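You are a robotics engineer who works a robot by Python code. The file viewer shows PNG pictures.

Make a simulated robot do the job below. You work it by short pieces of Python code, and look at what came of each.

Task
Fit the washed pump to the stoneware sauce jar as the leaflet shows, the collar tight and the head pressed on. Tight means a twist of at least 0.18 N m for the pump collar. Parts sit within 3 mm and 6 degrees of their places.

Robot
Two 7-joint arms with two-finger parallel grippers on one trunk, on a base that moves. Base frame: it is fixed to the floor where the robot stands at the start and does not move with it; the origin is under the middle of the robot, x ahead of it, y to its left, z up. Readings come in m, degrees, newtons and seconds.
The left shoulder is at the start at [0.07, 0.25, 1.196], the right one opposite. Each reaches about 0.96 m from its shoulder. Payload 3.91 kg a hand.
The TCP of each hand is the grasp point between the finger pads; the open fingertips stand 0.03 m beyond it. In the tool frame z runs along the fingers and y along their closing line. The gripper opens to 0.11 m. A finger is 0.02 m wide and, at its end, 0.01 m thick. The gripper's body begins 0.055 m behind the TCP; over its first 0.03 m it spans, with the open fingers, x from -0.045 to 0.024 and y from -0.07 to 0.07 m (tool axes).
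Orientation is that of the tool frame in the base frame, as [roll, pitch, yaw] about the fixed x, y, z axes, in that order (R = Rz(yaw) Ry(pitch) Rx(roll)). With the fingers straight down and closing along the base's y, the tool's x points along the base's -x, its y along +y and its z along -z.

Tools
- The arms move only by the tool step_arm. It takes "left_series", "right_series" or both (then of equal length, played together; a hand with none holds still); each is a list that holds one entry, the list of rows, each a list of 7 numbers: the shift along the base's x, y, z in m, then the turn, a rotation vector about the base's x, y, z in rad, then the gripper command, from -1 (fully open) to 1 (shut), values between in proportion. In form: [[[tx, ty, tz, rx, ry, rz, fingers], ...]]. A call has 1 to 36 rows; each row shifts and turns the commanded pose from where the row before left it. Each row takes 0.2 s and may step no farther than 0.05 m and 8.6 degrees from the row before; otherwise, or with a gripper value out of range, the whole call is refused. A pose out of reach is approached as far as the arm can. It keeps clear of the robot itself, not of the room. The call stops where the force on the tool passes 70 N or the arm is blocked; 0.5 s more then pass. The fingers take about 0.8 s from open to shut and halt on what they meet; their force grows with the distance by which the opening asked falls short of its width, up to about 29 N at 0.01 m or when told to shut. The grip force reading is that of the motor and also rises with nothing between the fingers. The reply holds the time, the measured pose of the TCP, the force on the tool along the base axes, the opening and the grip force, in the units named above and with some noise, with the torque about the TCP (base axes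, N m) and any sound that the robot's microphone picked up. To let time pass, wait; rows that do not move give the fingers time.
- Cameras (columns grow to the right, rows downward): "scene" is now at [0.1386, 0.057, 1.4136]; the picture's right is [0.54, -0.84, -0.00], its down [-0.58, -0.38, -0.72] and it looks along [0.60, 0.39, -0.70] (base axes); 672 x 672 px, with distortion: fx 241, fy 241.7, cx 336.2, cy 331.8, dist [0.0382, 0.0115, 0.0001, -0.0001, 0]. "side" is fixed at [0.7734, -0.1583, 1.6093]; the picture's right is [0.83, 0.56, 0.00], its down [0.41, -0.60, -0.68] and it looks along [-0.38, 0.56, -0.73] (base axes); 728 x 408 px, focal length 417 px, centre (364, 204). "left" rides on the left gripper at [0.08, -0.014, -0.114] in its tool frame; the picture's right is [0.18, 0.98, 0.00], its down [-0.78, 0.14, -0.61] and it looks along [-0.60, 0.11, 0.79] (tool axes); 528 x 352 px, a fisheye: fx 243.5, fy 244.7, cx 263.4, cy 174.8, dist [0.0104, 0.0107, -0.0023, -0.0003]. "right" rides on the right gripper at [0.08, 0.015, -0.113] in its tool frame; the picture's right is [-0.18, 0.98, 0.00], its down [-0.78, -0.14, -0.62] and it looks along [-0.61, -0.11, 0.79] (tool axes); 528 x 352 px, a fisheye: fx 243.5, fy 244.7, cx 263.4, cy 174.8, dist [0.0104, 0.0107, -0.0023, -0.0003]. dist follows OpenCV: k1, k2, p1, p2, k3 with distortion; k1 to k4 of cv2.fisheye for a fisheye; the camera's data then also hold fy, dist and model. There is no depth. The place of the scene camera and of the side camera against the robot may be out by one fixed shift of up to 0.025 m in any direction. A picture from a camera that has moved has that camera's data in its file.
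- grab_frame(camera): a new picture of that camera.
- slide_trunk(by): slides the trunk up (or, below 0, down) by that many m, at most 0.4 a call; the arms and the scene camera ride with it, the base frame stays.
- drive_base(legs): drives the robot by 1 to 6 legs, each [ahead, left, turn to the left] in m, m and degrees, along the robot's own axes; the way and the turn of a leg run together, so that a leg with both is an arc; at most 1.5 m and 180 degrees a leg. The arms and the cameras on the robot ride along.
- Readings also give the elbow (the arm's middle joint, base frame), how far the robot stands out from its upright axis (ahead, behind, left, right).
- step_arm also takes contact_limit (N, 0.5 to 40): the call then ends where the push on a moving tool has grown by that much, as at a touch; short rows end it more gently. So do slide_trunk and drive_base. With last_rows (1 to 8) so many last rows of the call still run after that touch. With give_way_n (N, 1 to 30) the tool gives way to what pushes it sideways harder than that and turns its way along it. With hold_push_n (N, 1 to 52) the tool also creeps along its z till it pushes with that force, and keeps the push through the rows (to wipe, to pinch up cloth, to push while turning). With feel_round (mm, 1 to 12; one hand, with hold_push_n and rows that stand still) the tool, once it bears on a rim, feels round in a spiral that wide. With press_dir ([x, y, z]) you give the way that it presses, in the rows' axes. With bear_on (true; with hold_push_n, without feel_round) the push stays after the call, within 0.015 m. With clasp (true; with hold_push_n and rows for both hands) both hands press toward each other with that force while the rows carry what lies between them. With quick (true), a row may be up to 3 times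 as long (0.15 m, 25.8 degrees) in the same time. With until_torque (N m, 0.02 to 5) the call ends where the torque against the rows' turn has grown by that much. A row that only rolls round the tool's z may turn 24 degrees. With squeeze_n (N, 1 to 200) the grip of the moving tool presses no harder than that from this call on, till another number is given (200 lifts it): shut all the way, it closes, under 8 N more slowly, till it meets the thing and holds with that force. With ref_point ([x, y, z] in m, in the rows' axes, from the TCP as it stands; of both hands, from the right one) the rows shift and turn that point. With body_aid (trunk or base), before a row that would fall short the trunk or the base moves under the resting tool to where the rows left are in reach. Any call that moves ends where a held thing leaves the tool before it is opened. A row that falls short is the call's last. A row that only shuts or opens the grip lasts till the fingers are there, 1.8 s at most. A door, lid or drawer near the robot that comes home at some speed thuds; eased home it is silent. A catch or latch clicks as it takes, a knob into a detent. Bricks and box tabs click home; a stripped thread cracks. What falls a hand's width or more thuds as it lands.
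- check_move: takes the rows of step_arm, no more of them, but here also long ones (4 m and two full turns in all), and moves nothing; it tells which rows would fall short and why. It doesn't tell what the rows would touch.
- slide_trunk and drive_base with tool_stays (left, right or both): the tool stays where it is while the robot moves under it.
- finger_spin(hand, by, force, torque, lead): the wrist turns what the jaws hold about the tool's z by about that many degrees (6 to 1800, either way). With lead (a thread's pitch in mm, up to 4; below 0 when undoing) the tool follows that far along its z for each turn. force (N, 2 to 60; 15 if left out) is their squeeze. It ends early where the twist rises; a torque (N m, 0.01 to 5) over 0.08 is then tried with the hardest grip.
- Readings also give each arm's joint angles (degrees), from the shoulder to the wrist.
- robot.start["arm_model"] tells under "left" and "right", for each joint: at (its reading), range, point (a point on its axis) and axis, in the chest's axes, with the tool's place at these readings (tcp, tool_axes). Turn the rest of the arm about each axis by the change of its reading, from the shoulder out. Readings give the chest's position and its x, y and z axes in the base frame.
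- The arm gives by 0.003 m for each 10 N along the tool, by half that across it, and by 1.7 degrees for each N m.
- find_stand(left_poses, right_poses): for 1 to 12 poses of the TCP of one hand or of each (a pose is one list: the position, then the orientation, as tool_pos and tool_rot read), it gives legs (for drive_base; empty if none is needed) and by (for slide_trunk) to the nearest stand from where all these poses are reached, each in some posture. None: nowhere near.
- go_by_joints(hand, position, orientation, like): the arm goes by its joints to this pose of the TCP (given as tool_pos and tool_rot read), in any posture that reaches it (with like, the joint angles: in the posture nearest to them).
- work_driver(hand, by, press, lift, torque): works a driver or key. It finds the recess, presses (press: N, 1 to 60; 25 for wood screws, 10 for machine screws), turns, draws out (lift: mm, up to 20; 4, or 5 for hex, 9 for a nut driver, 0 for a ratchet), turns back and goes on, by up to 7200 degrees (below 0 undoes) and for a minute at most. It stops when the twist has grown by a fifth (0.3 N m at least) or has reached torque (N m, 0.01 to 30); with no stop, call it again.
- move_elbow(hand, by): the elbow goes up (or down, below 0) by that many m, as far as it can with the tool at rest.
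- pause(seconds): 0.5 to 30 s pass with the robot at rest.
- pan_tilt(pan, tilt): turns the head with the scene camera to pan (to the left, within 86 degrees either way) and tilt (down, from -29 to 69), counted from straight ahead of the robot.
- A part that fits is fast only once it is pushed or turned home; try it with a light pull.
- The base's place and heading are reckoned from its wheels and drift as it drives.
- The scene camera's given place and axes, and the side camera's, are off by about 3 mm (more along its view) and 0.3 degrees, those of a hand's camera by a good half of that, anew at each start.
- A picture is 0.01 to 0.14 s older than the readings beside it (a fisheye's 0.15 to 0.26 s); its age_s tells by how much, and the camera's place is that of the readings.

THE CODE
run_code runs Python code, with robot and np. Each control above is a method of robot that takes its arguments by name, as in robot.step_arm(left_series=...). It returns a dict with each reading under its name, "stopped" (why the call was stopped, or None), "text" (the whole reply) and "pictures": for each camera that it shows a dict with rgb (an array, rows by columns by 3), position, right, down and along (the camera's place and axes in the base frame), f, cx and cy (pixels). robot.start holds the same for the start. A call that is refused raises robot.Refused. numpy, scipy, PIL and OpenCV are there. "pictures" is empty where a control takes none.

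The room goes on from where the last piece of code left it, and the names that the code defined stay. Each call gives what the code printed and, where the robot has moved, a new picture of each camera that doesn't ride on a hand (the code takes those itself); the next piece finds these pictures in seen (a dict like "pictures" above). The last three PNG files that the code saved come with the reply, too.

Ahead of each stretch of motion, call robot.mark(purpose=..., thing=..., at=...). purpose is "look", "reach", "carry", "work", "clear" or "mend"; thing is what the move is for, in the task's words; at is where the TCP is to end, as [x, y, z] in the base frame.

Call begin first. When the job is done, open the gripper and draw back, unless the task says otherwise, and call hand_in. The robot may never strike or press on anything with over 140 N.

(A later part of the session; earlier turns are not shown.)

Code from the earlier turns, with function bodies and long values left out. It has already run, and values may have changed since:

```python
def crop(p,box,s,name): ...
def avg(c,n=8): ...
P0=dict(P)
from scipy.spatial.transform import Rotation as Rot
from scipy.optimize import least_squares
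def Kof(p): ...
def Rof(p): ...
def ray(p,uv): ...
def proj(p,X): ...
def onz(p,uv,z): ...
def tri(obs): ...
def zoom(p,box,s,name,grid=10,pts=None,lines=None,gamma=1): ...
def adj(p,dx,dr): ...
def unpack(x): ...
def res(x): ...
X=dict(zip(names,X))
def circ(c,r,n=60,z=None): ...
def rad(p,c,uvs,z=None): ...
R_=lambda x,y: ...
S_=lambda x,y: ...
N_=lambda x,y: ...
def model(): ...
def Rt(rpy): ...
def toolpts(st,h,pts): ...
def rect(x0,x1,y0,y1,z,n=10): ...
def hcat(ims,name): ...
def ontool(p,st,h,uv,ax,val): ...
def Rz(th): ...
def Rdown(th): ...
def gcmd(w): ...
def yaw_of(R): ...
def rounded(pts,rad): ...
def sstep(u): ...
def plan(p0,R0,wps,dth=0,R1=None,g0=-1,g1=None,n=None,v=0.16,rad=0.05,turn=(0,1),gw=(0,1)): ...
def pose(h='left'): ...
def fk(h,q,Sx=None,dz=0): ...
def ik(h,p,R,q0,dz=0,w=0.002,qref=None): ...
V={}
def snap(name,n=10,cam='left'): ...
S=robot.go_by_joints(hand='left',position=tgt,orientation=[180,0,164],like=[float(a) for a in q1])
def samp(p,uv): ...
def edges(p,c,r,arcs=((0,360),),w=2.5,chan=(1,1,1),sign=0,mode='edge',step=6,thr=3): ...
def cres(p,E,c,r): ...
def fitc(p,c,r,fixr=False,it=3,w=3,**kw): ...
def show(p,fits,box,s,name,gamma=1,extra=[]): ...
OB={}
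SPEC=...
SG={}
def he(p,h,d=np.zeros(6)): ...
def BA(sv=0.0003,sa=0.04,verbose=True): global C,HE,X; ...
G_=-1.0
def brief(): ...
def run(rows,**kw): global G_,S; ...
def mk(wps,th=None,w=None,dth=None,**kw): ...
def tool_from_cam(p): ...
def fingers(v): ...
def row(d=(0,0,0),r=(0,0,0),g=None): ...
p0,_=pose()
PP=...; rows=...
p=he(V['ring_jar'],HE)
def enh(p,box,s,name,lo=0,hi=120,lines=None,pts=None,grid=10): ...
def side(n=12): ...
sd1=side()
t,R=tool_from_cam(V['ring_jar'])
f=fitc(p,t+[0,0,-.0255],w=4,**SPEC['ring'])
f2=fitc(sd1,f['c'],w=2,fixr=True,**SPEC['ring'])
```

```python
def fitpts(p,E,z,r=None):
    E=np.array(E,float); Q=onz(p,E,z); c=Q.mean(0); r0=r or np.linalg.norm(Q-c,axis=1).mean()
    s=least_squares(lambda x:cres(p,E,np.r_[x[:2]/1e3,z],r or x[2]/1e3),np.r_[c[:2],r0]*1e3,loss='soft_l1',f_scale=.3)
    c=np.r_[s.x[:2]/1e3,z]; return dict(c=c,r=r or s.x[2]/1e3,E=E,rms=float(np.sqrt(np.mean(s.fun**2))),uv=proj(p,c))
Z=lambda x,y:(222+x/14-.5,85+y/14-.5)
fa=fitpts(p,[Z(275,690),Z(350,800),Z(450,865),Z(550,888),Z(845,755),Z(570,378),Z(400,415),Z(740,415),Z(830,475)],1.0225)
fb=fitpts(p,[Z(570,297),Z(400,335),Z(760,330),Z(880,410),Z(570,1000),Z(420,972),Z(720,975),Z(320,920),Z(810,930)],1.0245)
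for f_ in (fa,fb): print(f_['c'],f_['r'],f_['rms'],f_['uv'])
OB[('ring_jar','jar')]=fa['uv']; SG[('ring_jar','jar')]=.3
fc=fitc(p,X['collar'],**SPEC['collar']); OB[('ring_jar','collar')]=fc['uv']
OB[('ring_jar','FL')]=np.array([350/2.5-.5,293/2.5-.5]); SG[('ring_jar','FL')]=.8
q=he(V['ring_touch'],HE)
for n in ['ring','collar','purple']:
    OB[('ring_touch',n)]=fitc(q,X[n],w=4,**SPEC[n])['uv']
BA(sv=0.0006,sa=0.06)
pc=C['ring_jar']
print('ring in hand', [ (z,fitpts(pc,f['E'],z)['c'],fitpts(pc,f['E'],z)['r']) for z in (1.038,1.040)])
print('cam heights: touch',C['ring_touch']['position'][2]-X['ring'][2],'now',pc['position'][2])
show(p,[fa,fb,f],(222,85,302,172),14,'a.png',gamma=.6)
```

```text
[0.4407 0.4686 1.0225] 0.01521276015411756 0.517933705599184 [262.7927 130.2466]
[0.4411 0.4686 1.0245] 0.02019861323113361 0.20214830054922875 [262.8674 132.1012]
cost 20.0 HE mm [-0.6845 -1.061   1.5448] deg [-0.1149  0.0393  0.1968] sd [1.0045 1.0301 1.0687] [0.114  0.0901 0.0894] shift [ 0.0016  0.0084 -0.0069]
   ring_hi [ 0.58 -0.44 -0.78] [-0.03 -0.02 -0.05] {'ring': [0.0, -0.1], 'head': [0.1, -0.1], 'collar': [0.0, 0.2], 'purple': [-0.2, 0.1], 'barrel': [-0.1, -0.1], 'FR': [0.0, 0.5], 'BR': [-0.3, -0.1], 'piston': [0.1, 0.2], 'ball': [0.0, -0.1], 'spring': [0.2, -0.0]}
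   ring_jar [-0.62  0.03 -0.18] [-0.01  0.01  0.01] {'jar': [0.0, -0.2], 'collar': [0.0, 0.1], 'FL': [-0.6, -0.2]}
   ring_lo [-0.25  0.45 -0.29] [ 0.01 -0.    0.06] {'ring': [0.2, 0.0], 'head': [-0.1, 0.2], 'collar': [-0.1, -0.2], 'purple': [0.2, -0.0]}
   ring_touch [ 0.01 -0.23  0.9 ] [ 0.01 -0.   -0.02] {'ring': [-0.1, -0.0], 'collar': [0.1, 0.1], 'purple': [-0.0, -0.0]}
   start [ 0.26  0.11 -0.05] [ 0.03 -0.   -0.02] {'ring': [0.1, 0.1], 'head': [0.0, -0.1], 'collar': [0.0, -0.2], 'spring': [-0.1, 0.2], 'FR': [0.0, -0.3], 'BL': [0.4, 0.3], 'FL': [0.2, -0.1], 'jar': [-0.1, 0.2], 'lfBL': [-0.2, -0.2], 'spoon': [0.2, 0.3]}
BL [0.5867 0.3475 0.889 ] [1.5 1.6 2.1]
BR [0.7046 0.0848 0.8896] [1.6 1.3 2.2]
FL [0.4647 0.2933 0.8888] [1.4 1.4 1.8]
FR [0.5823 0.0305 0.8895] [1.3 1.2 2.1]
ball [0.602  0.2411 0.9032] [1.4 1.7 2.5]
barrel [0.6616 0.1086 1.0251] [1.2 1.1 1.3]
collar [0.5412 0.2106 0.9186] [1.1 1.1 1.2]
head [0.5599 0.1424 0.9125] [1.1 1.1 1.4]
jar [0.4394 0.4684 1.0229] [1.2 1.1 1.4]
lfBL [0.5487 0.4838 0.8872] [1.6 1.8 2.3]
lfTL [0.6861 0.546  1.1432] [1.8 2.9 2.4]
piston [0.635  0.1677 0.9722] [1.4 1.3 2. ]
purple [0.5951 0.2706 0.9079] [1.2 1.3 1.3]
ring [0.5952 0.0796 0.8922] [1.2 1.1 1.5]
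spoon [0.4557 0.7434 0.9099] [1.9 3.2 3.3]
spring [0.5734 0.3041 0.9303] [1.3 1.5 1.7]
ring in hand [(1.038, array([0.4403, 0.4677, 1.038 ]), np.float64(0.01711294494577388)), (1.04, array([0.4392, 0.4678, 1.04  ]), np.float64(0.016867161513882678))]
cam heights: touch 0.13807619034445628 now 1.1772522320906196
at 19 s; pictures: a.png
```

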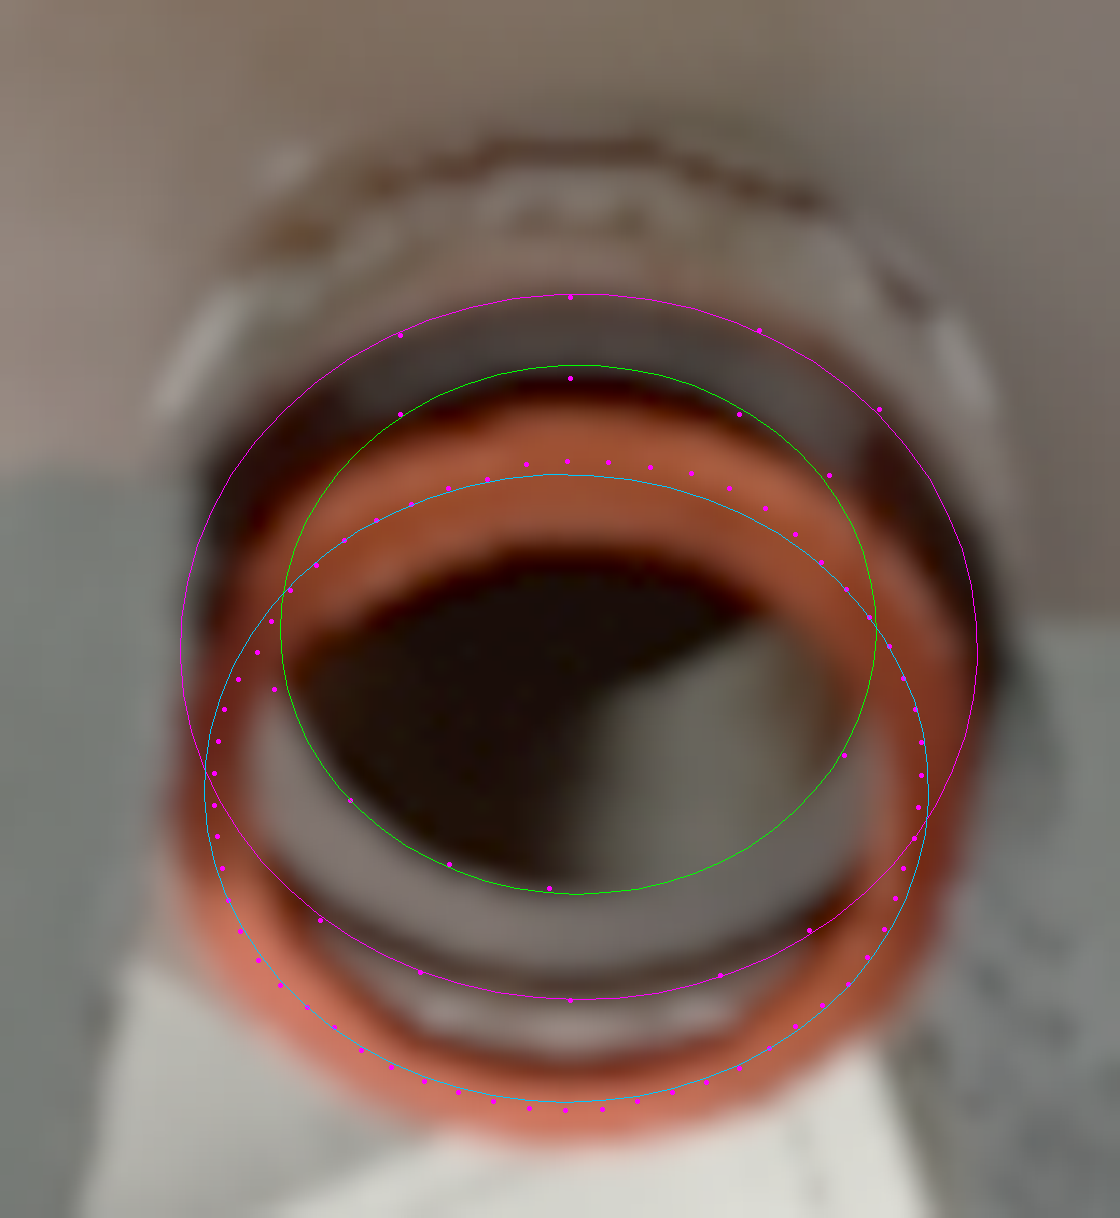

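```python
rows=[row((-.0001,.00025,-.0035)) for _ in range(2)]+[row((0,0,-.001)) for _ in range(9)]
run(rows,contact_limit=2.5)
p=snap('ring_set'); print(tool_from_cam(p)[0])
enh(p,(222,95,302,182),14,'a.png',hi=150)
```

```text
t 21.5 stop stopped in row 8 (left hand): the force on the tool changed by as much as was asked; the commanded pose now lies on the row's line, as far along as the tool got pos [0.4396, 0.4699, 1.0545] rot [179.9, 0.0, 164.2] F [0.4, 0.1, 0.1] T [-0.01, 0.0, -0.02] w 0.0374 gf 7.6 q [104.3, 86.4, -96.7, 118.5, 94.3, -96.2, 16.5] chest [0.0043, 0.0012, 1.196]
  >> left joints allow a turn about the tool's z of: [180.0, -150.0]
  >> stopped in row 8 (left hand): the force on the tool changed by as much as was asked; the commanded pose now lies on the row's line, as far along as the tool got
[0.4391 0.4697 1.0559]
at 22 s; pictures: scene, side, a.png
```

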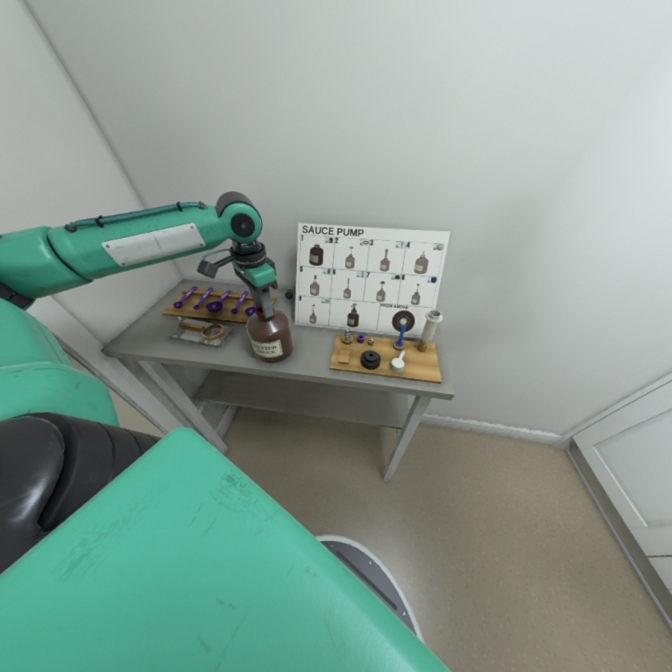

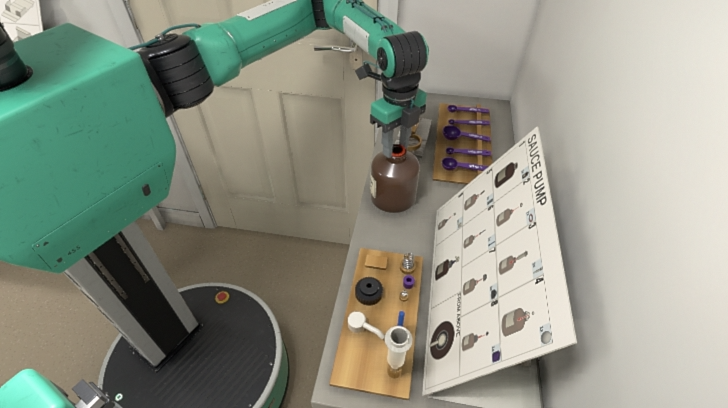

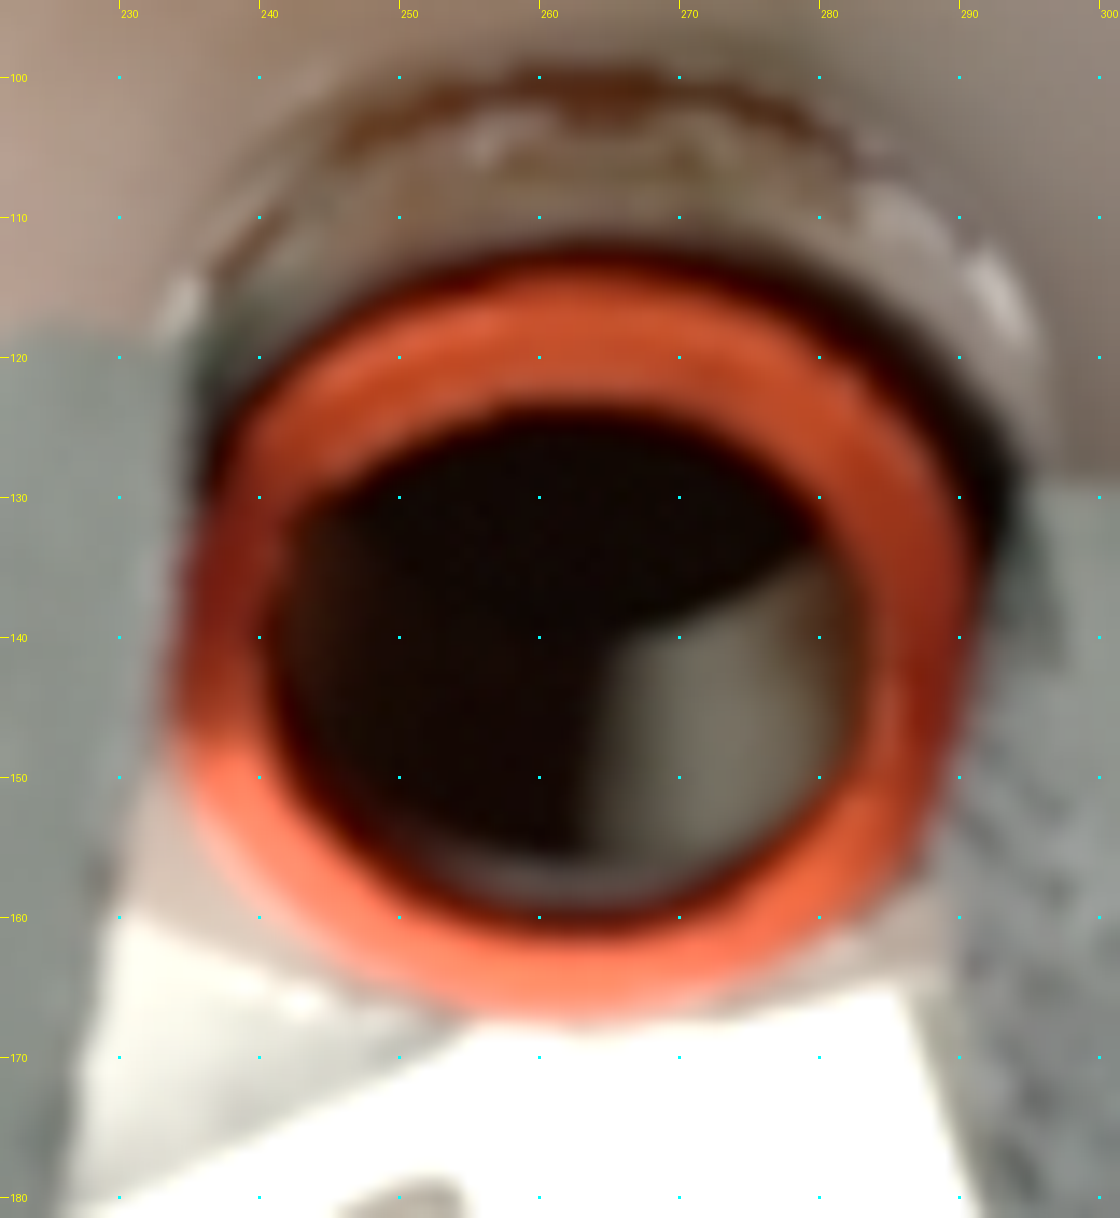

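```python
p=he(V['ring_set'],HE); zc=p['position'][2]
Z=lambda x,y:(222+x/14-.5,95+y/14-.5)
fb=fitpts(p,[Z(580,242),Z(400,272),Z(300,335),Z(760,268),Z(900,340),Z(1010,455)],zc-.1408,r=.0202)
fa=fitpts(p,[Z(400,815),Z(480,843),Z(560,856)],zc-.1428,r=.015) 
f=fitc(p,[.439,.468,zc-.138],w=4,**SPEC['ring'])
# ring: near outer bottom edge, near inner top edge, far inner top edge, far outer top edge
for q,dz in [((575,275),.1405),((570,405),.137),((580,937),.137),((580,1025),.137),((580,905),.1405)]: print(onz(p,Z(*q),zc-dz))
for f_ in (fb,f): print(f_['c'],f_['r'],f_['rms'])
print(onz(p,Z(575,857),zc-.1428))
show(p,[fb,f],(222,95,302,182),14,'a.png',gamma=.6,extra=[circ(fb['c']-[0,0,.002],.015),circ(fb['c'],.0228)])
```

```text
[0.4202 0.4709 1.0269]
[0.4249 0.4702 1.0304]
[0.4535 0.4677 1.0304]
[0.4588 0.4672 1.0304]
[0.454  0.4677 1.0269]
[0.4384 0.4701 1.0266] 0.0202 0.6820121569554177
[0.439  0.4686 1.0294] 0.017005714828178087 0.599803624546479
[0.4527 0.4676 1.0246]
at 22 s; pictures: a.png
```

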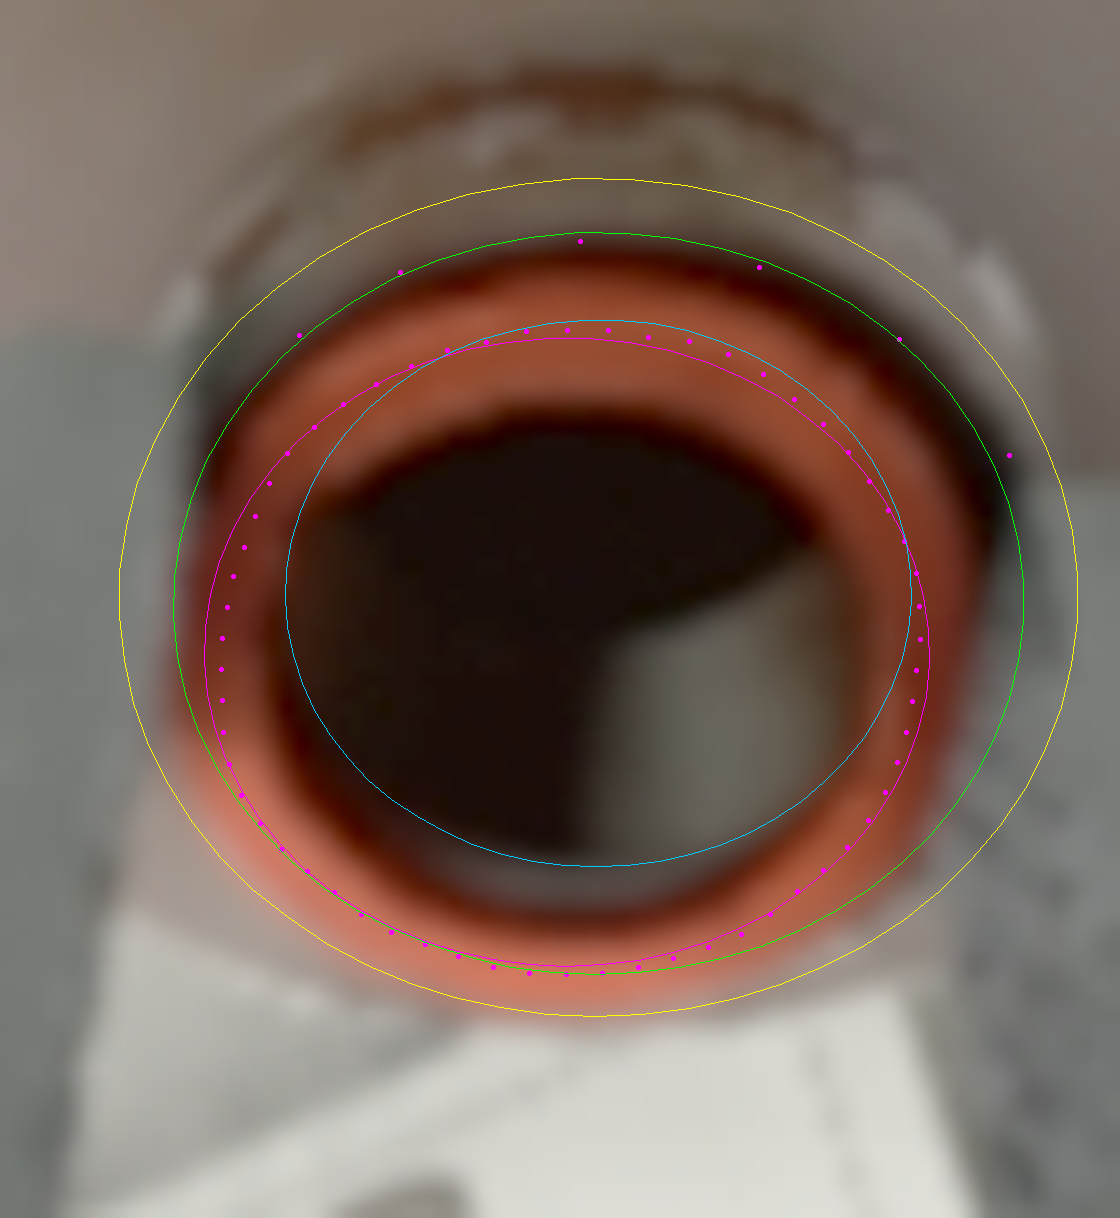

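```python
g=gcmd(0.046)
run([row((-.0005,.0012,0)),row(),row(g=g),row(g=g)])
p=snap('ring_rel'); print(tool_from_cam(p)[0])
enh(p,(217,90,307,182),13,'a.png',hi=150)
```

```text
t 22.6 stop None pos [0.4402, 0.4697, 1.055] rot [-180.0, -0.1, 164.2] F [-0.2, -0.5, 0.3] T [0.01, 0.01, -0.04] w 0.0465 gf 0.0 q [104.3, 86.4, -96.7, 118.4, 94.4, -96.2, 16.4] chest [0.0043, 0.0013, 1.196]
  >> left joints allow a turn about the tool's z of: [180.0, -150.0]
[0.4386 0.4688 1.0547]
at 23 s; pictures: scene, side, a.png
```

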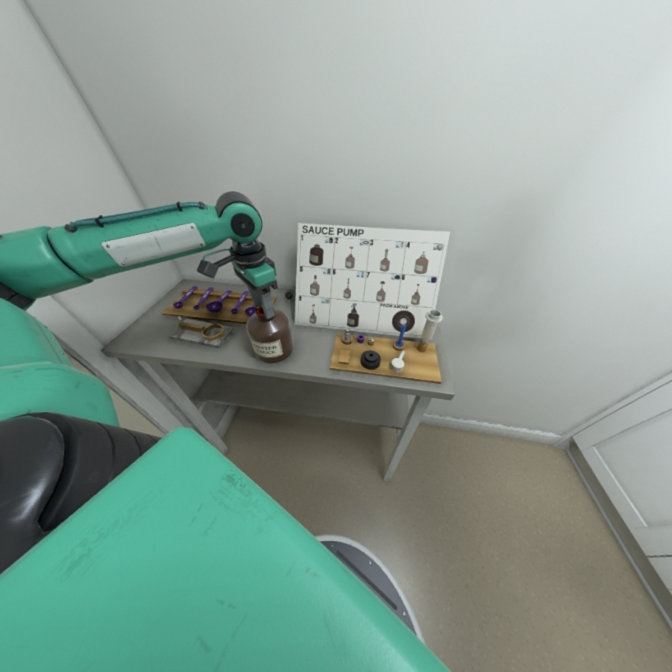

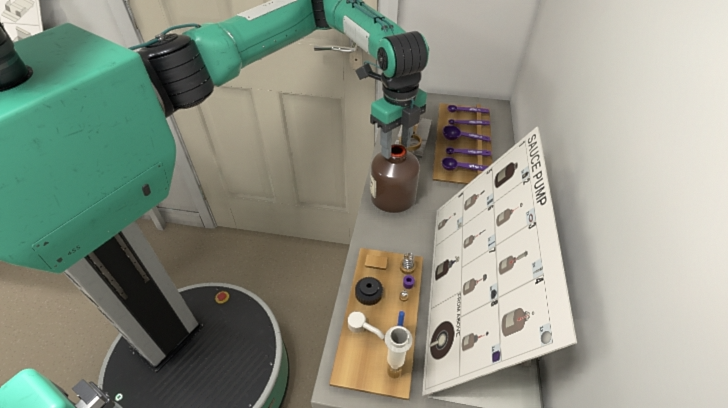

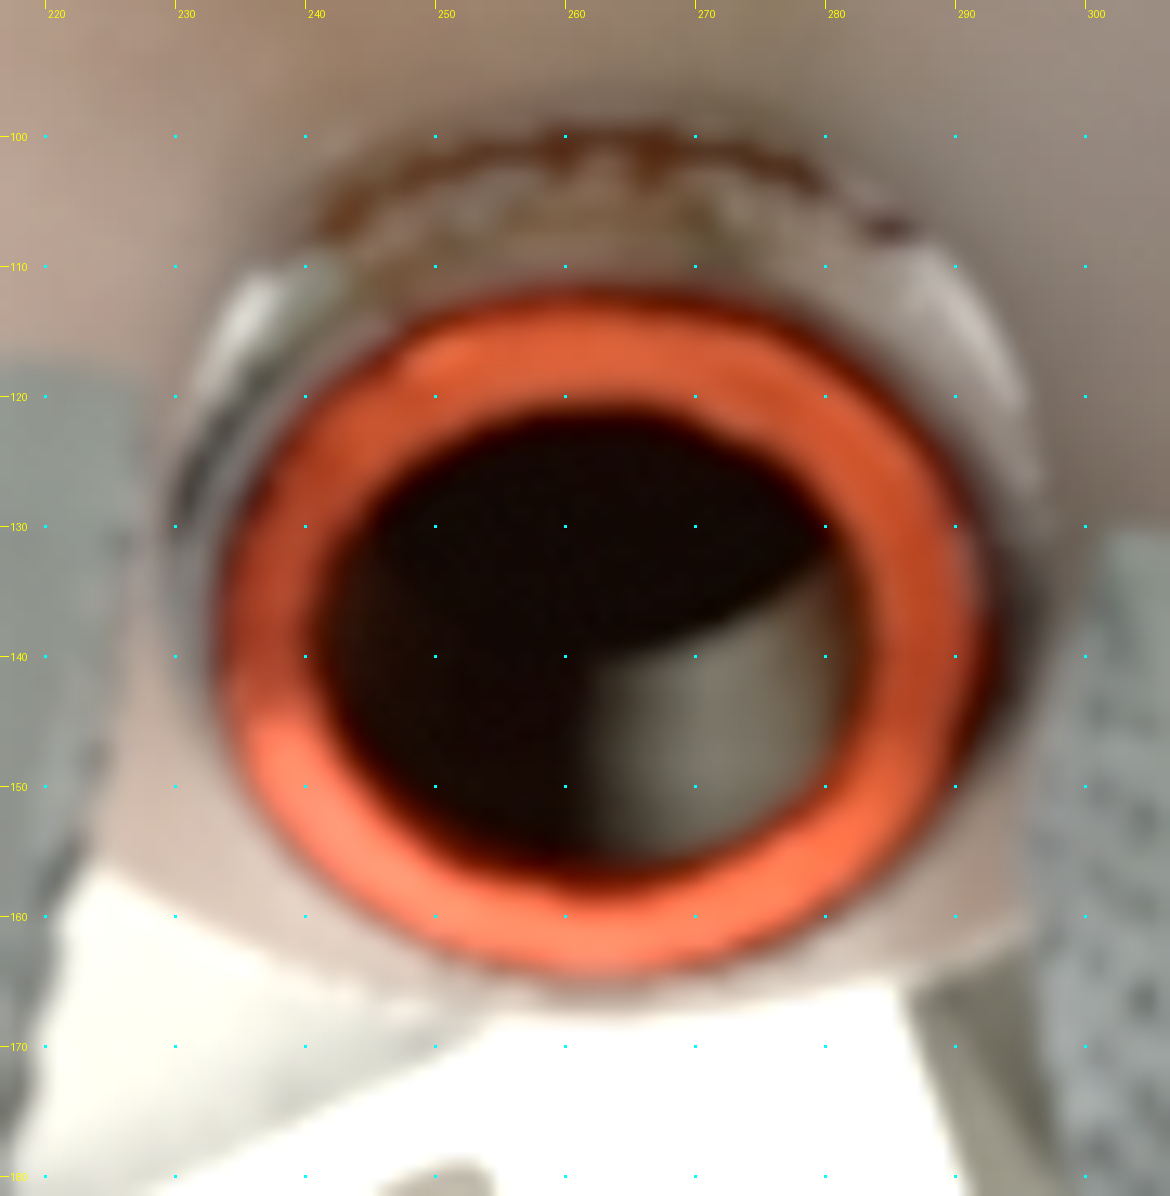

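```python
p=he(V['ring_rel'],HE)
f=fitc(p,[.439,.468,1.025],w=4,**SPEC['ring']); print(f['c'],f['r'],f['rms'])
X['gask']=f['c']; OB[('ring_rel','gask')]=f['uv']
b=X['barrel']
M_=[circ(b,.0144),circ(b,.0144,z=1.014),circ(b,.021,z=1.014),circ(b,.014,z=.935),circ(b,.006,z=.915),circ(b,.0105,z=.8895)]
sc=avg('scene',10); sc=adj(sc,C['scene0']['position']-P0['scene']['position'],Rot.from_matrix(Rof(C['scene0'])@Rof(P0['scene']).T).as_rotvec())
sd1=side()
hcat([show(C['ring_hi'],[],(275,112,340,218),10,None,extra=M_),show(C['scene0'],[],(410,302,450,356),19,None,extra=M_)],'a.png')
hcat([zoom(C['ring_hi'],(275,112,340,218),10,None,grid=0),show(sd1,[],(378,320,418,382),17,None,extra=M_)],'b.png')
```

```text
[0.4387 0.4678 1.025 ] 0.017049402445766627 0.3285147114396399
at 23 s; pictures: a.png, b.png
```

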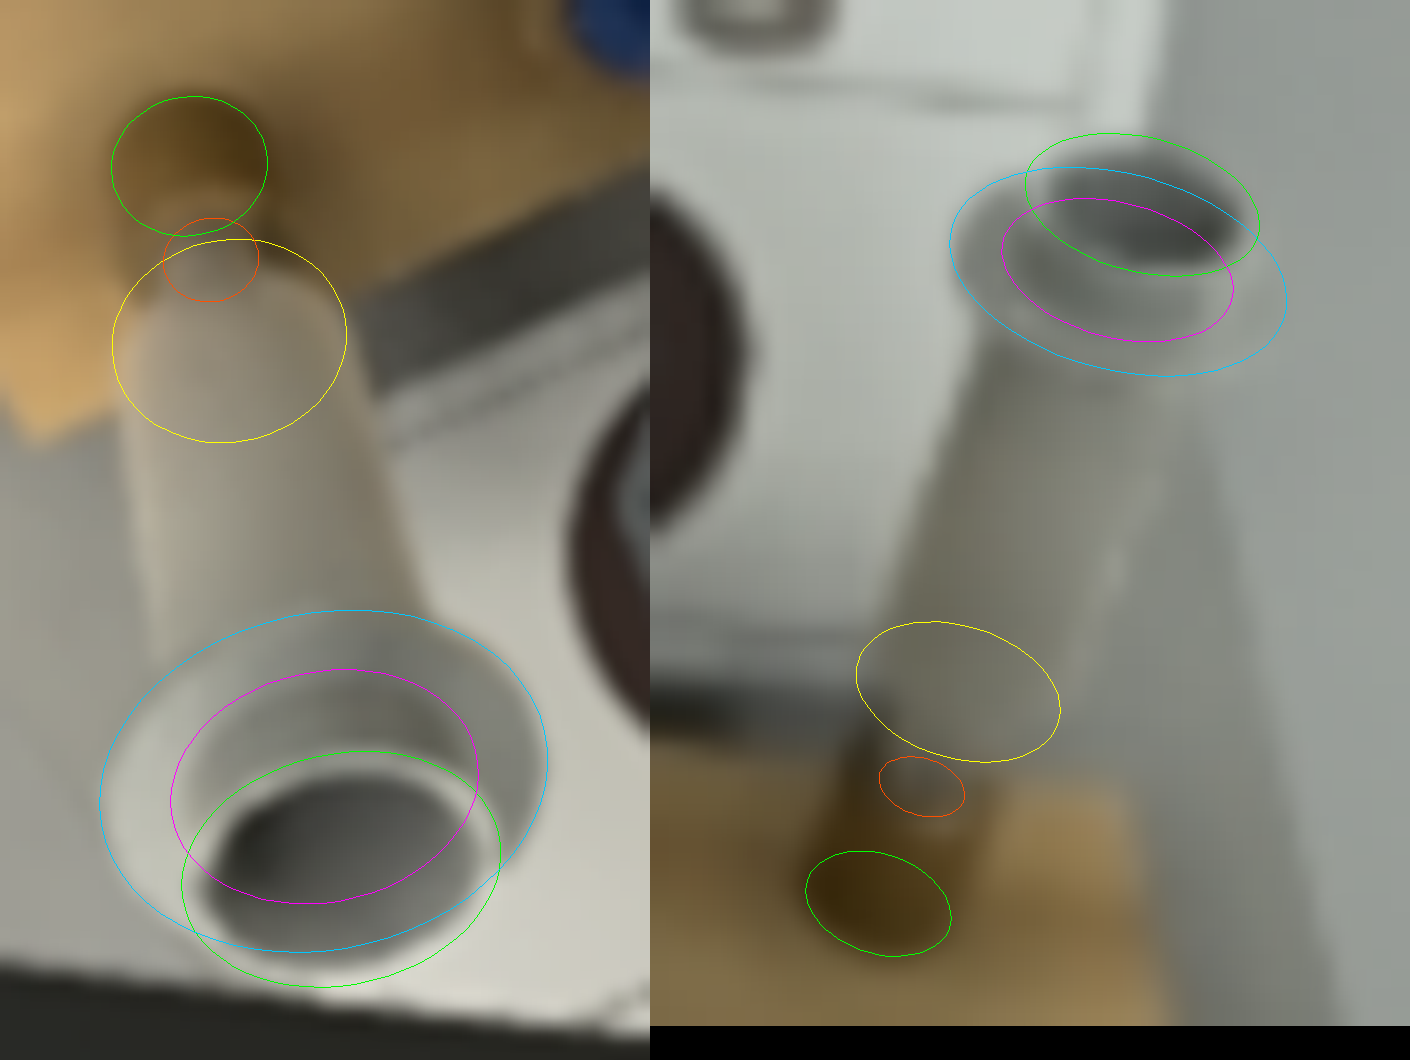

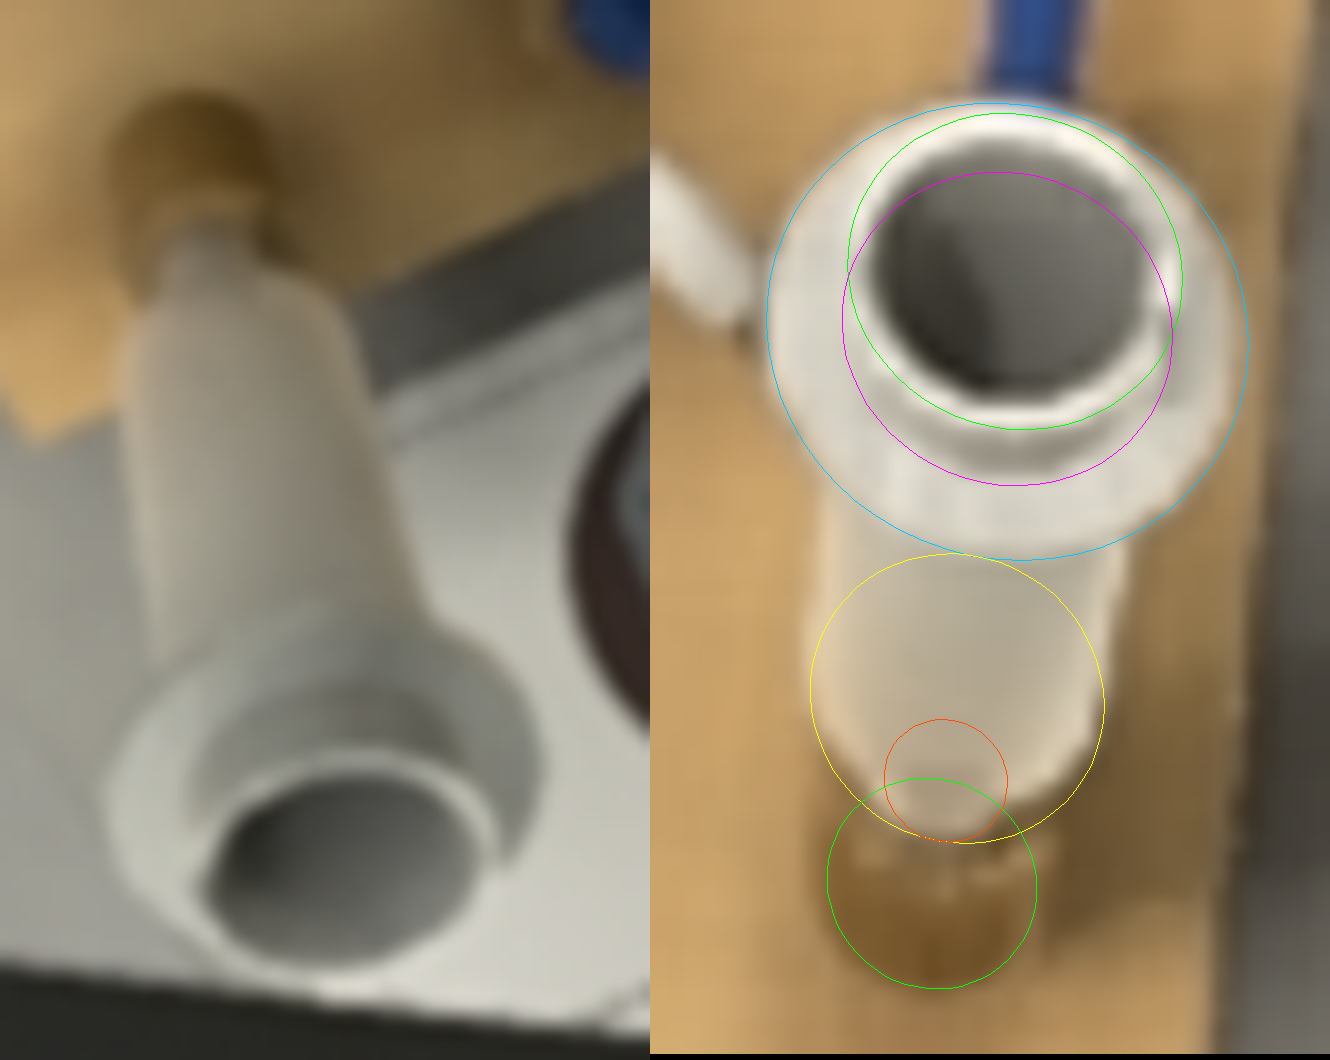

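```python
EST=dict(p=np.array([0.4393,0.4699,1.0550]),var=0.0003**2,R=Rdown(-15.9))
def pose(h='left'):
    if h=='left': return EST['p'].copy(),EST['R'].copy()
    return np.array(S[h+'_tool_pos']),Rt(S[h+'_tool_rot'])
def update(rows=None):
    cam=robot.grab_frame(camera='left')['pictures']['left']; t,Rc=tool_from_cam(cam)
    m=(t+np.array(S['left_tool_pos']))/2; Rm=Rot.from_matrix([Rc,Rt(S['left_tool_rot'])]).mean().as_matrix(); mv=0.00045**2
    if rows is None:
        EST.update(p=m,var=mv,R=Rm); return
    a=np.array(rows); d=a[:,:3].sum(0); L=np.linalg.norm(a[:,:3],axis=1).sum()
    pp=EST['p']+d; var=EST['var']+0.00015**2+min(0.004*L,0.0007)**2; R=EST['R']
    for r in a: R=Rot.from_rotvec(r[3:6]).as_matrix()@R
    k=var/(var+mv); new=pp+k*(m-pp)
    big=np.abs(m-pp)>0.0022; new[big]=m[big]
    if S['stopped']: new[2]=m[2]
    e=Rot.from_matrix(Rm@R.T).as_rotvec()
    EST.update(p=new,var=(1-k)*var,R=Rm if np.linalg.norm(e)>np.radians(.6) else Rot.from_rotvec(e*.5).as_matrix()@R)
    print('   est',new,'meas-pred mm',((m-pp)*1e3).round(1),'yaw',round(yaw_of(EST['R']),2),'z',EST['R'][:,2])
def run(rows,**kw):
    global S,G_
    S=robot.step_arm(left_series=[rows],**kw); G_=rows[-1][6]; brief(); update(rows); return S
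def checked(rows):
    t=robot.check_move(left_series=[rows])['text']
    a=np.array(rows); assert np.linalg.norm(a[:,:3],axis=1).max()<=.05 and np.degrees(np.linalg.norm(a[:,3:6],axis=1)).max()<=8.6
    assert t.startswith('every row'),t
    return rows
p0,_=pose(); b=X['barrel']; tg=np.array([b[0]+.0003,b[1]+.0005,1.0475])
rows,PP=mk([p0+[0,0,.05],[tg[0],tg[1],1.105],tg],th=-16,w=0.042,n=20,rad=[.04,.04],gw=(.3,.5))
checked(rows)
robot.mark(purpose='reach',thing='pump barrel',at=[float(a) for a in tg])
run(rows)
p=he(snap('barrel_lo'),HE)
f=fitc(p,b,w=4,**SPEC['barrel']); print(f['c'],f['r'],f['uv'],tool_from_cam(V['barrel_lo'])[0])
show(p,[f],(190,50,340,190),8,'a.png',extra=fingers('barrel_lo')+[circ(f['c'],.0205,z=1.0155),circ(f['c'],.0105,z=.8895)])
```

```text
t 27.6 stop None pos [0.6614, 0.1097, 1.047] rot [-179.7, 0.1, 164.1] F [0.5, -0.1, 0.1] T [-0.02, 0.0, 0.0] w 0.0437 gf 0.2 q [97.5, 26.3, -95.1, 83.0, 96.8, -88.7, 40.5] chest [0.0056, -0.0011, 1.196]
  >> left joints allow a turn about the tool's z of: [210.0, -130.0]
   est [0.6616 0.11   1.0471] meas-pred mm [-0.4  1.2 -0.5] yaw -15.92 z [-0.0001 -0.0028 -1.    ]
[0.6619 0.1093 1.0251] 0.01231194277740454 [261.3903 146.4065] [0.6616 0.111  1.047 ]
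at 28 s; pictures: scene, side, a.png
```

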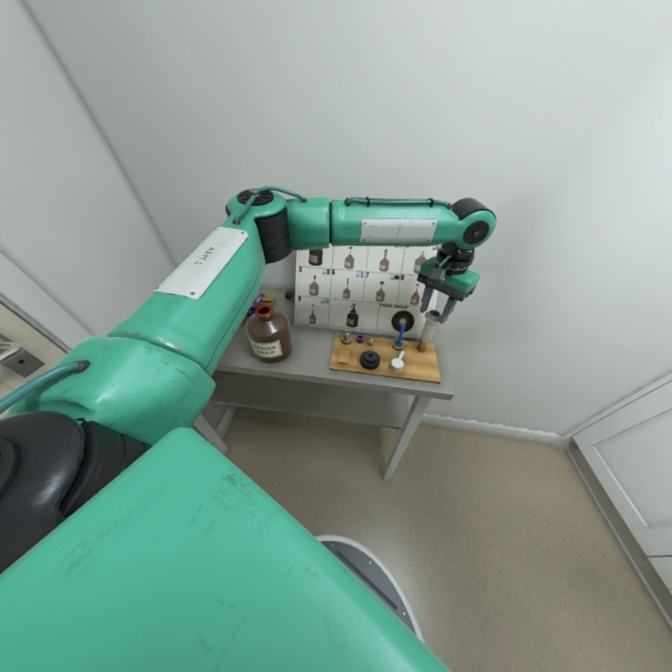

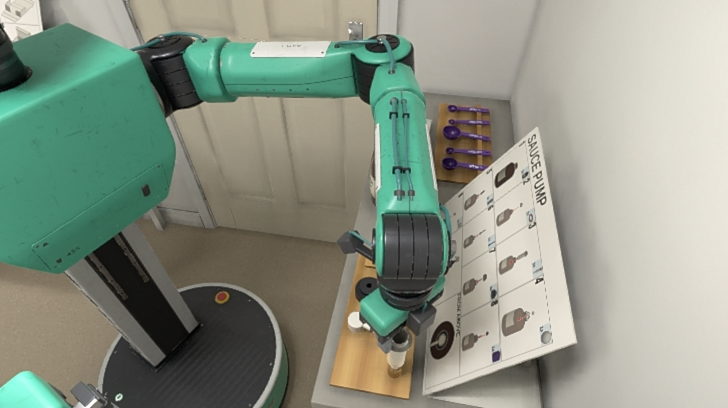

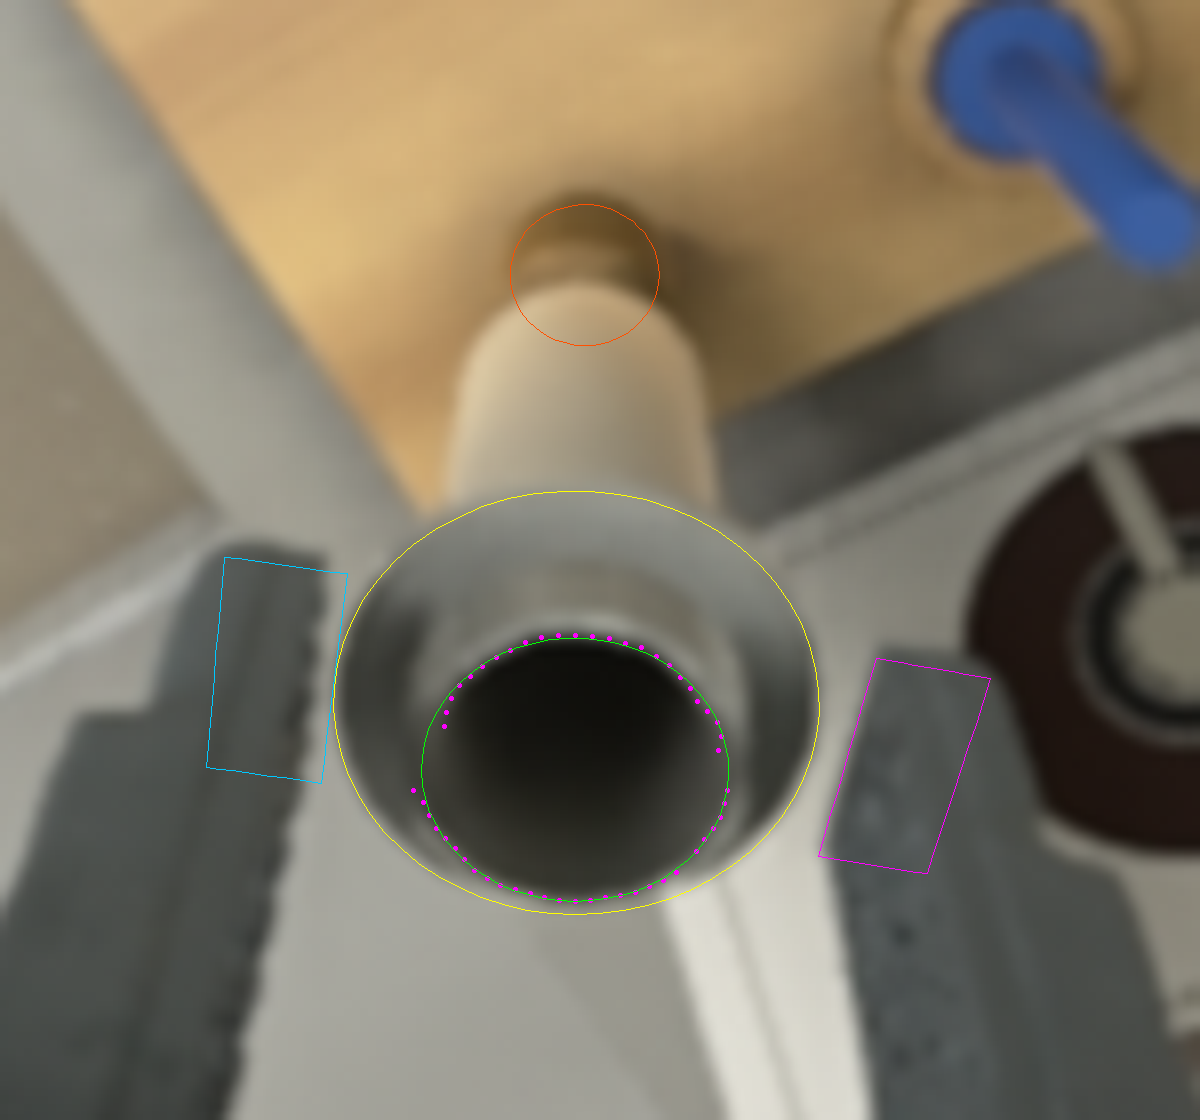

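```python
OB[('barrel_lo','barrel')]=f['uv']; SG[('barrel_lo','barrel')]=.4
OB[('barrel_lo','piston')]=np.array([190+1155/8-.5,50+228/8-.5]); SG[('barrel_lo','piston')]=.4
run([row((-.0001,-.0004,-.0004),g=gcmd(.036)),row(g=1)],squeeze_n=18)
p=he(snap('barrel_held'),HE)
f=fitc(p,b,w=4,arcs=((130,220),(290,410)),**SPEC['barrel']); print(f['c'],f['r'],f['uv'],tool_from_cam(V['barrel_held'])[0])
show(p,[f],(190,50,340,190),8,'a.png',extra=fingers('barrel_held')+[circ(f['c'],.0205,z=1.0155),circ(f['c'],.014,z=.938)])
crop(p,(0,0,528,352),2.5,'b.png')
```

```text
t 28.8 stop None pos [0.662, 0.1108, 1.0466] rot [-179.9, 0.1, 164.1] F [0.1, -0.9, -0.8] T [0.0, 0.0, 0.02] w 0.0268 gf 17.5 q [97.5, 26.1, -95.1, 83.0, 96.7, -88.8, 40.6] chest [0.0056, -0.0011, 1.196]
  >> left joints allow a turn about the tool's z of: [210.0, -130.0]
   est [0.6617 0.1101 1.0465] meas-pred mm [ 0.5  0.9 -0.6] yaw -15.9 z [ 0.0006 -0.0024 -1.    ]
[0.663  0.1085 1.0251] 0.01260000964012686 [261.1234 148.4806] [0.662  0.1103 1.0457]
at 29 s; pictures: scene, side, a.png, b.png
```

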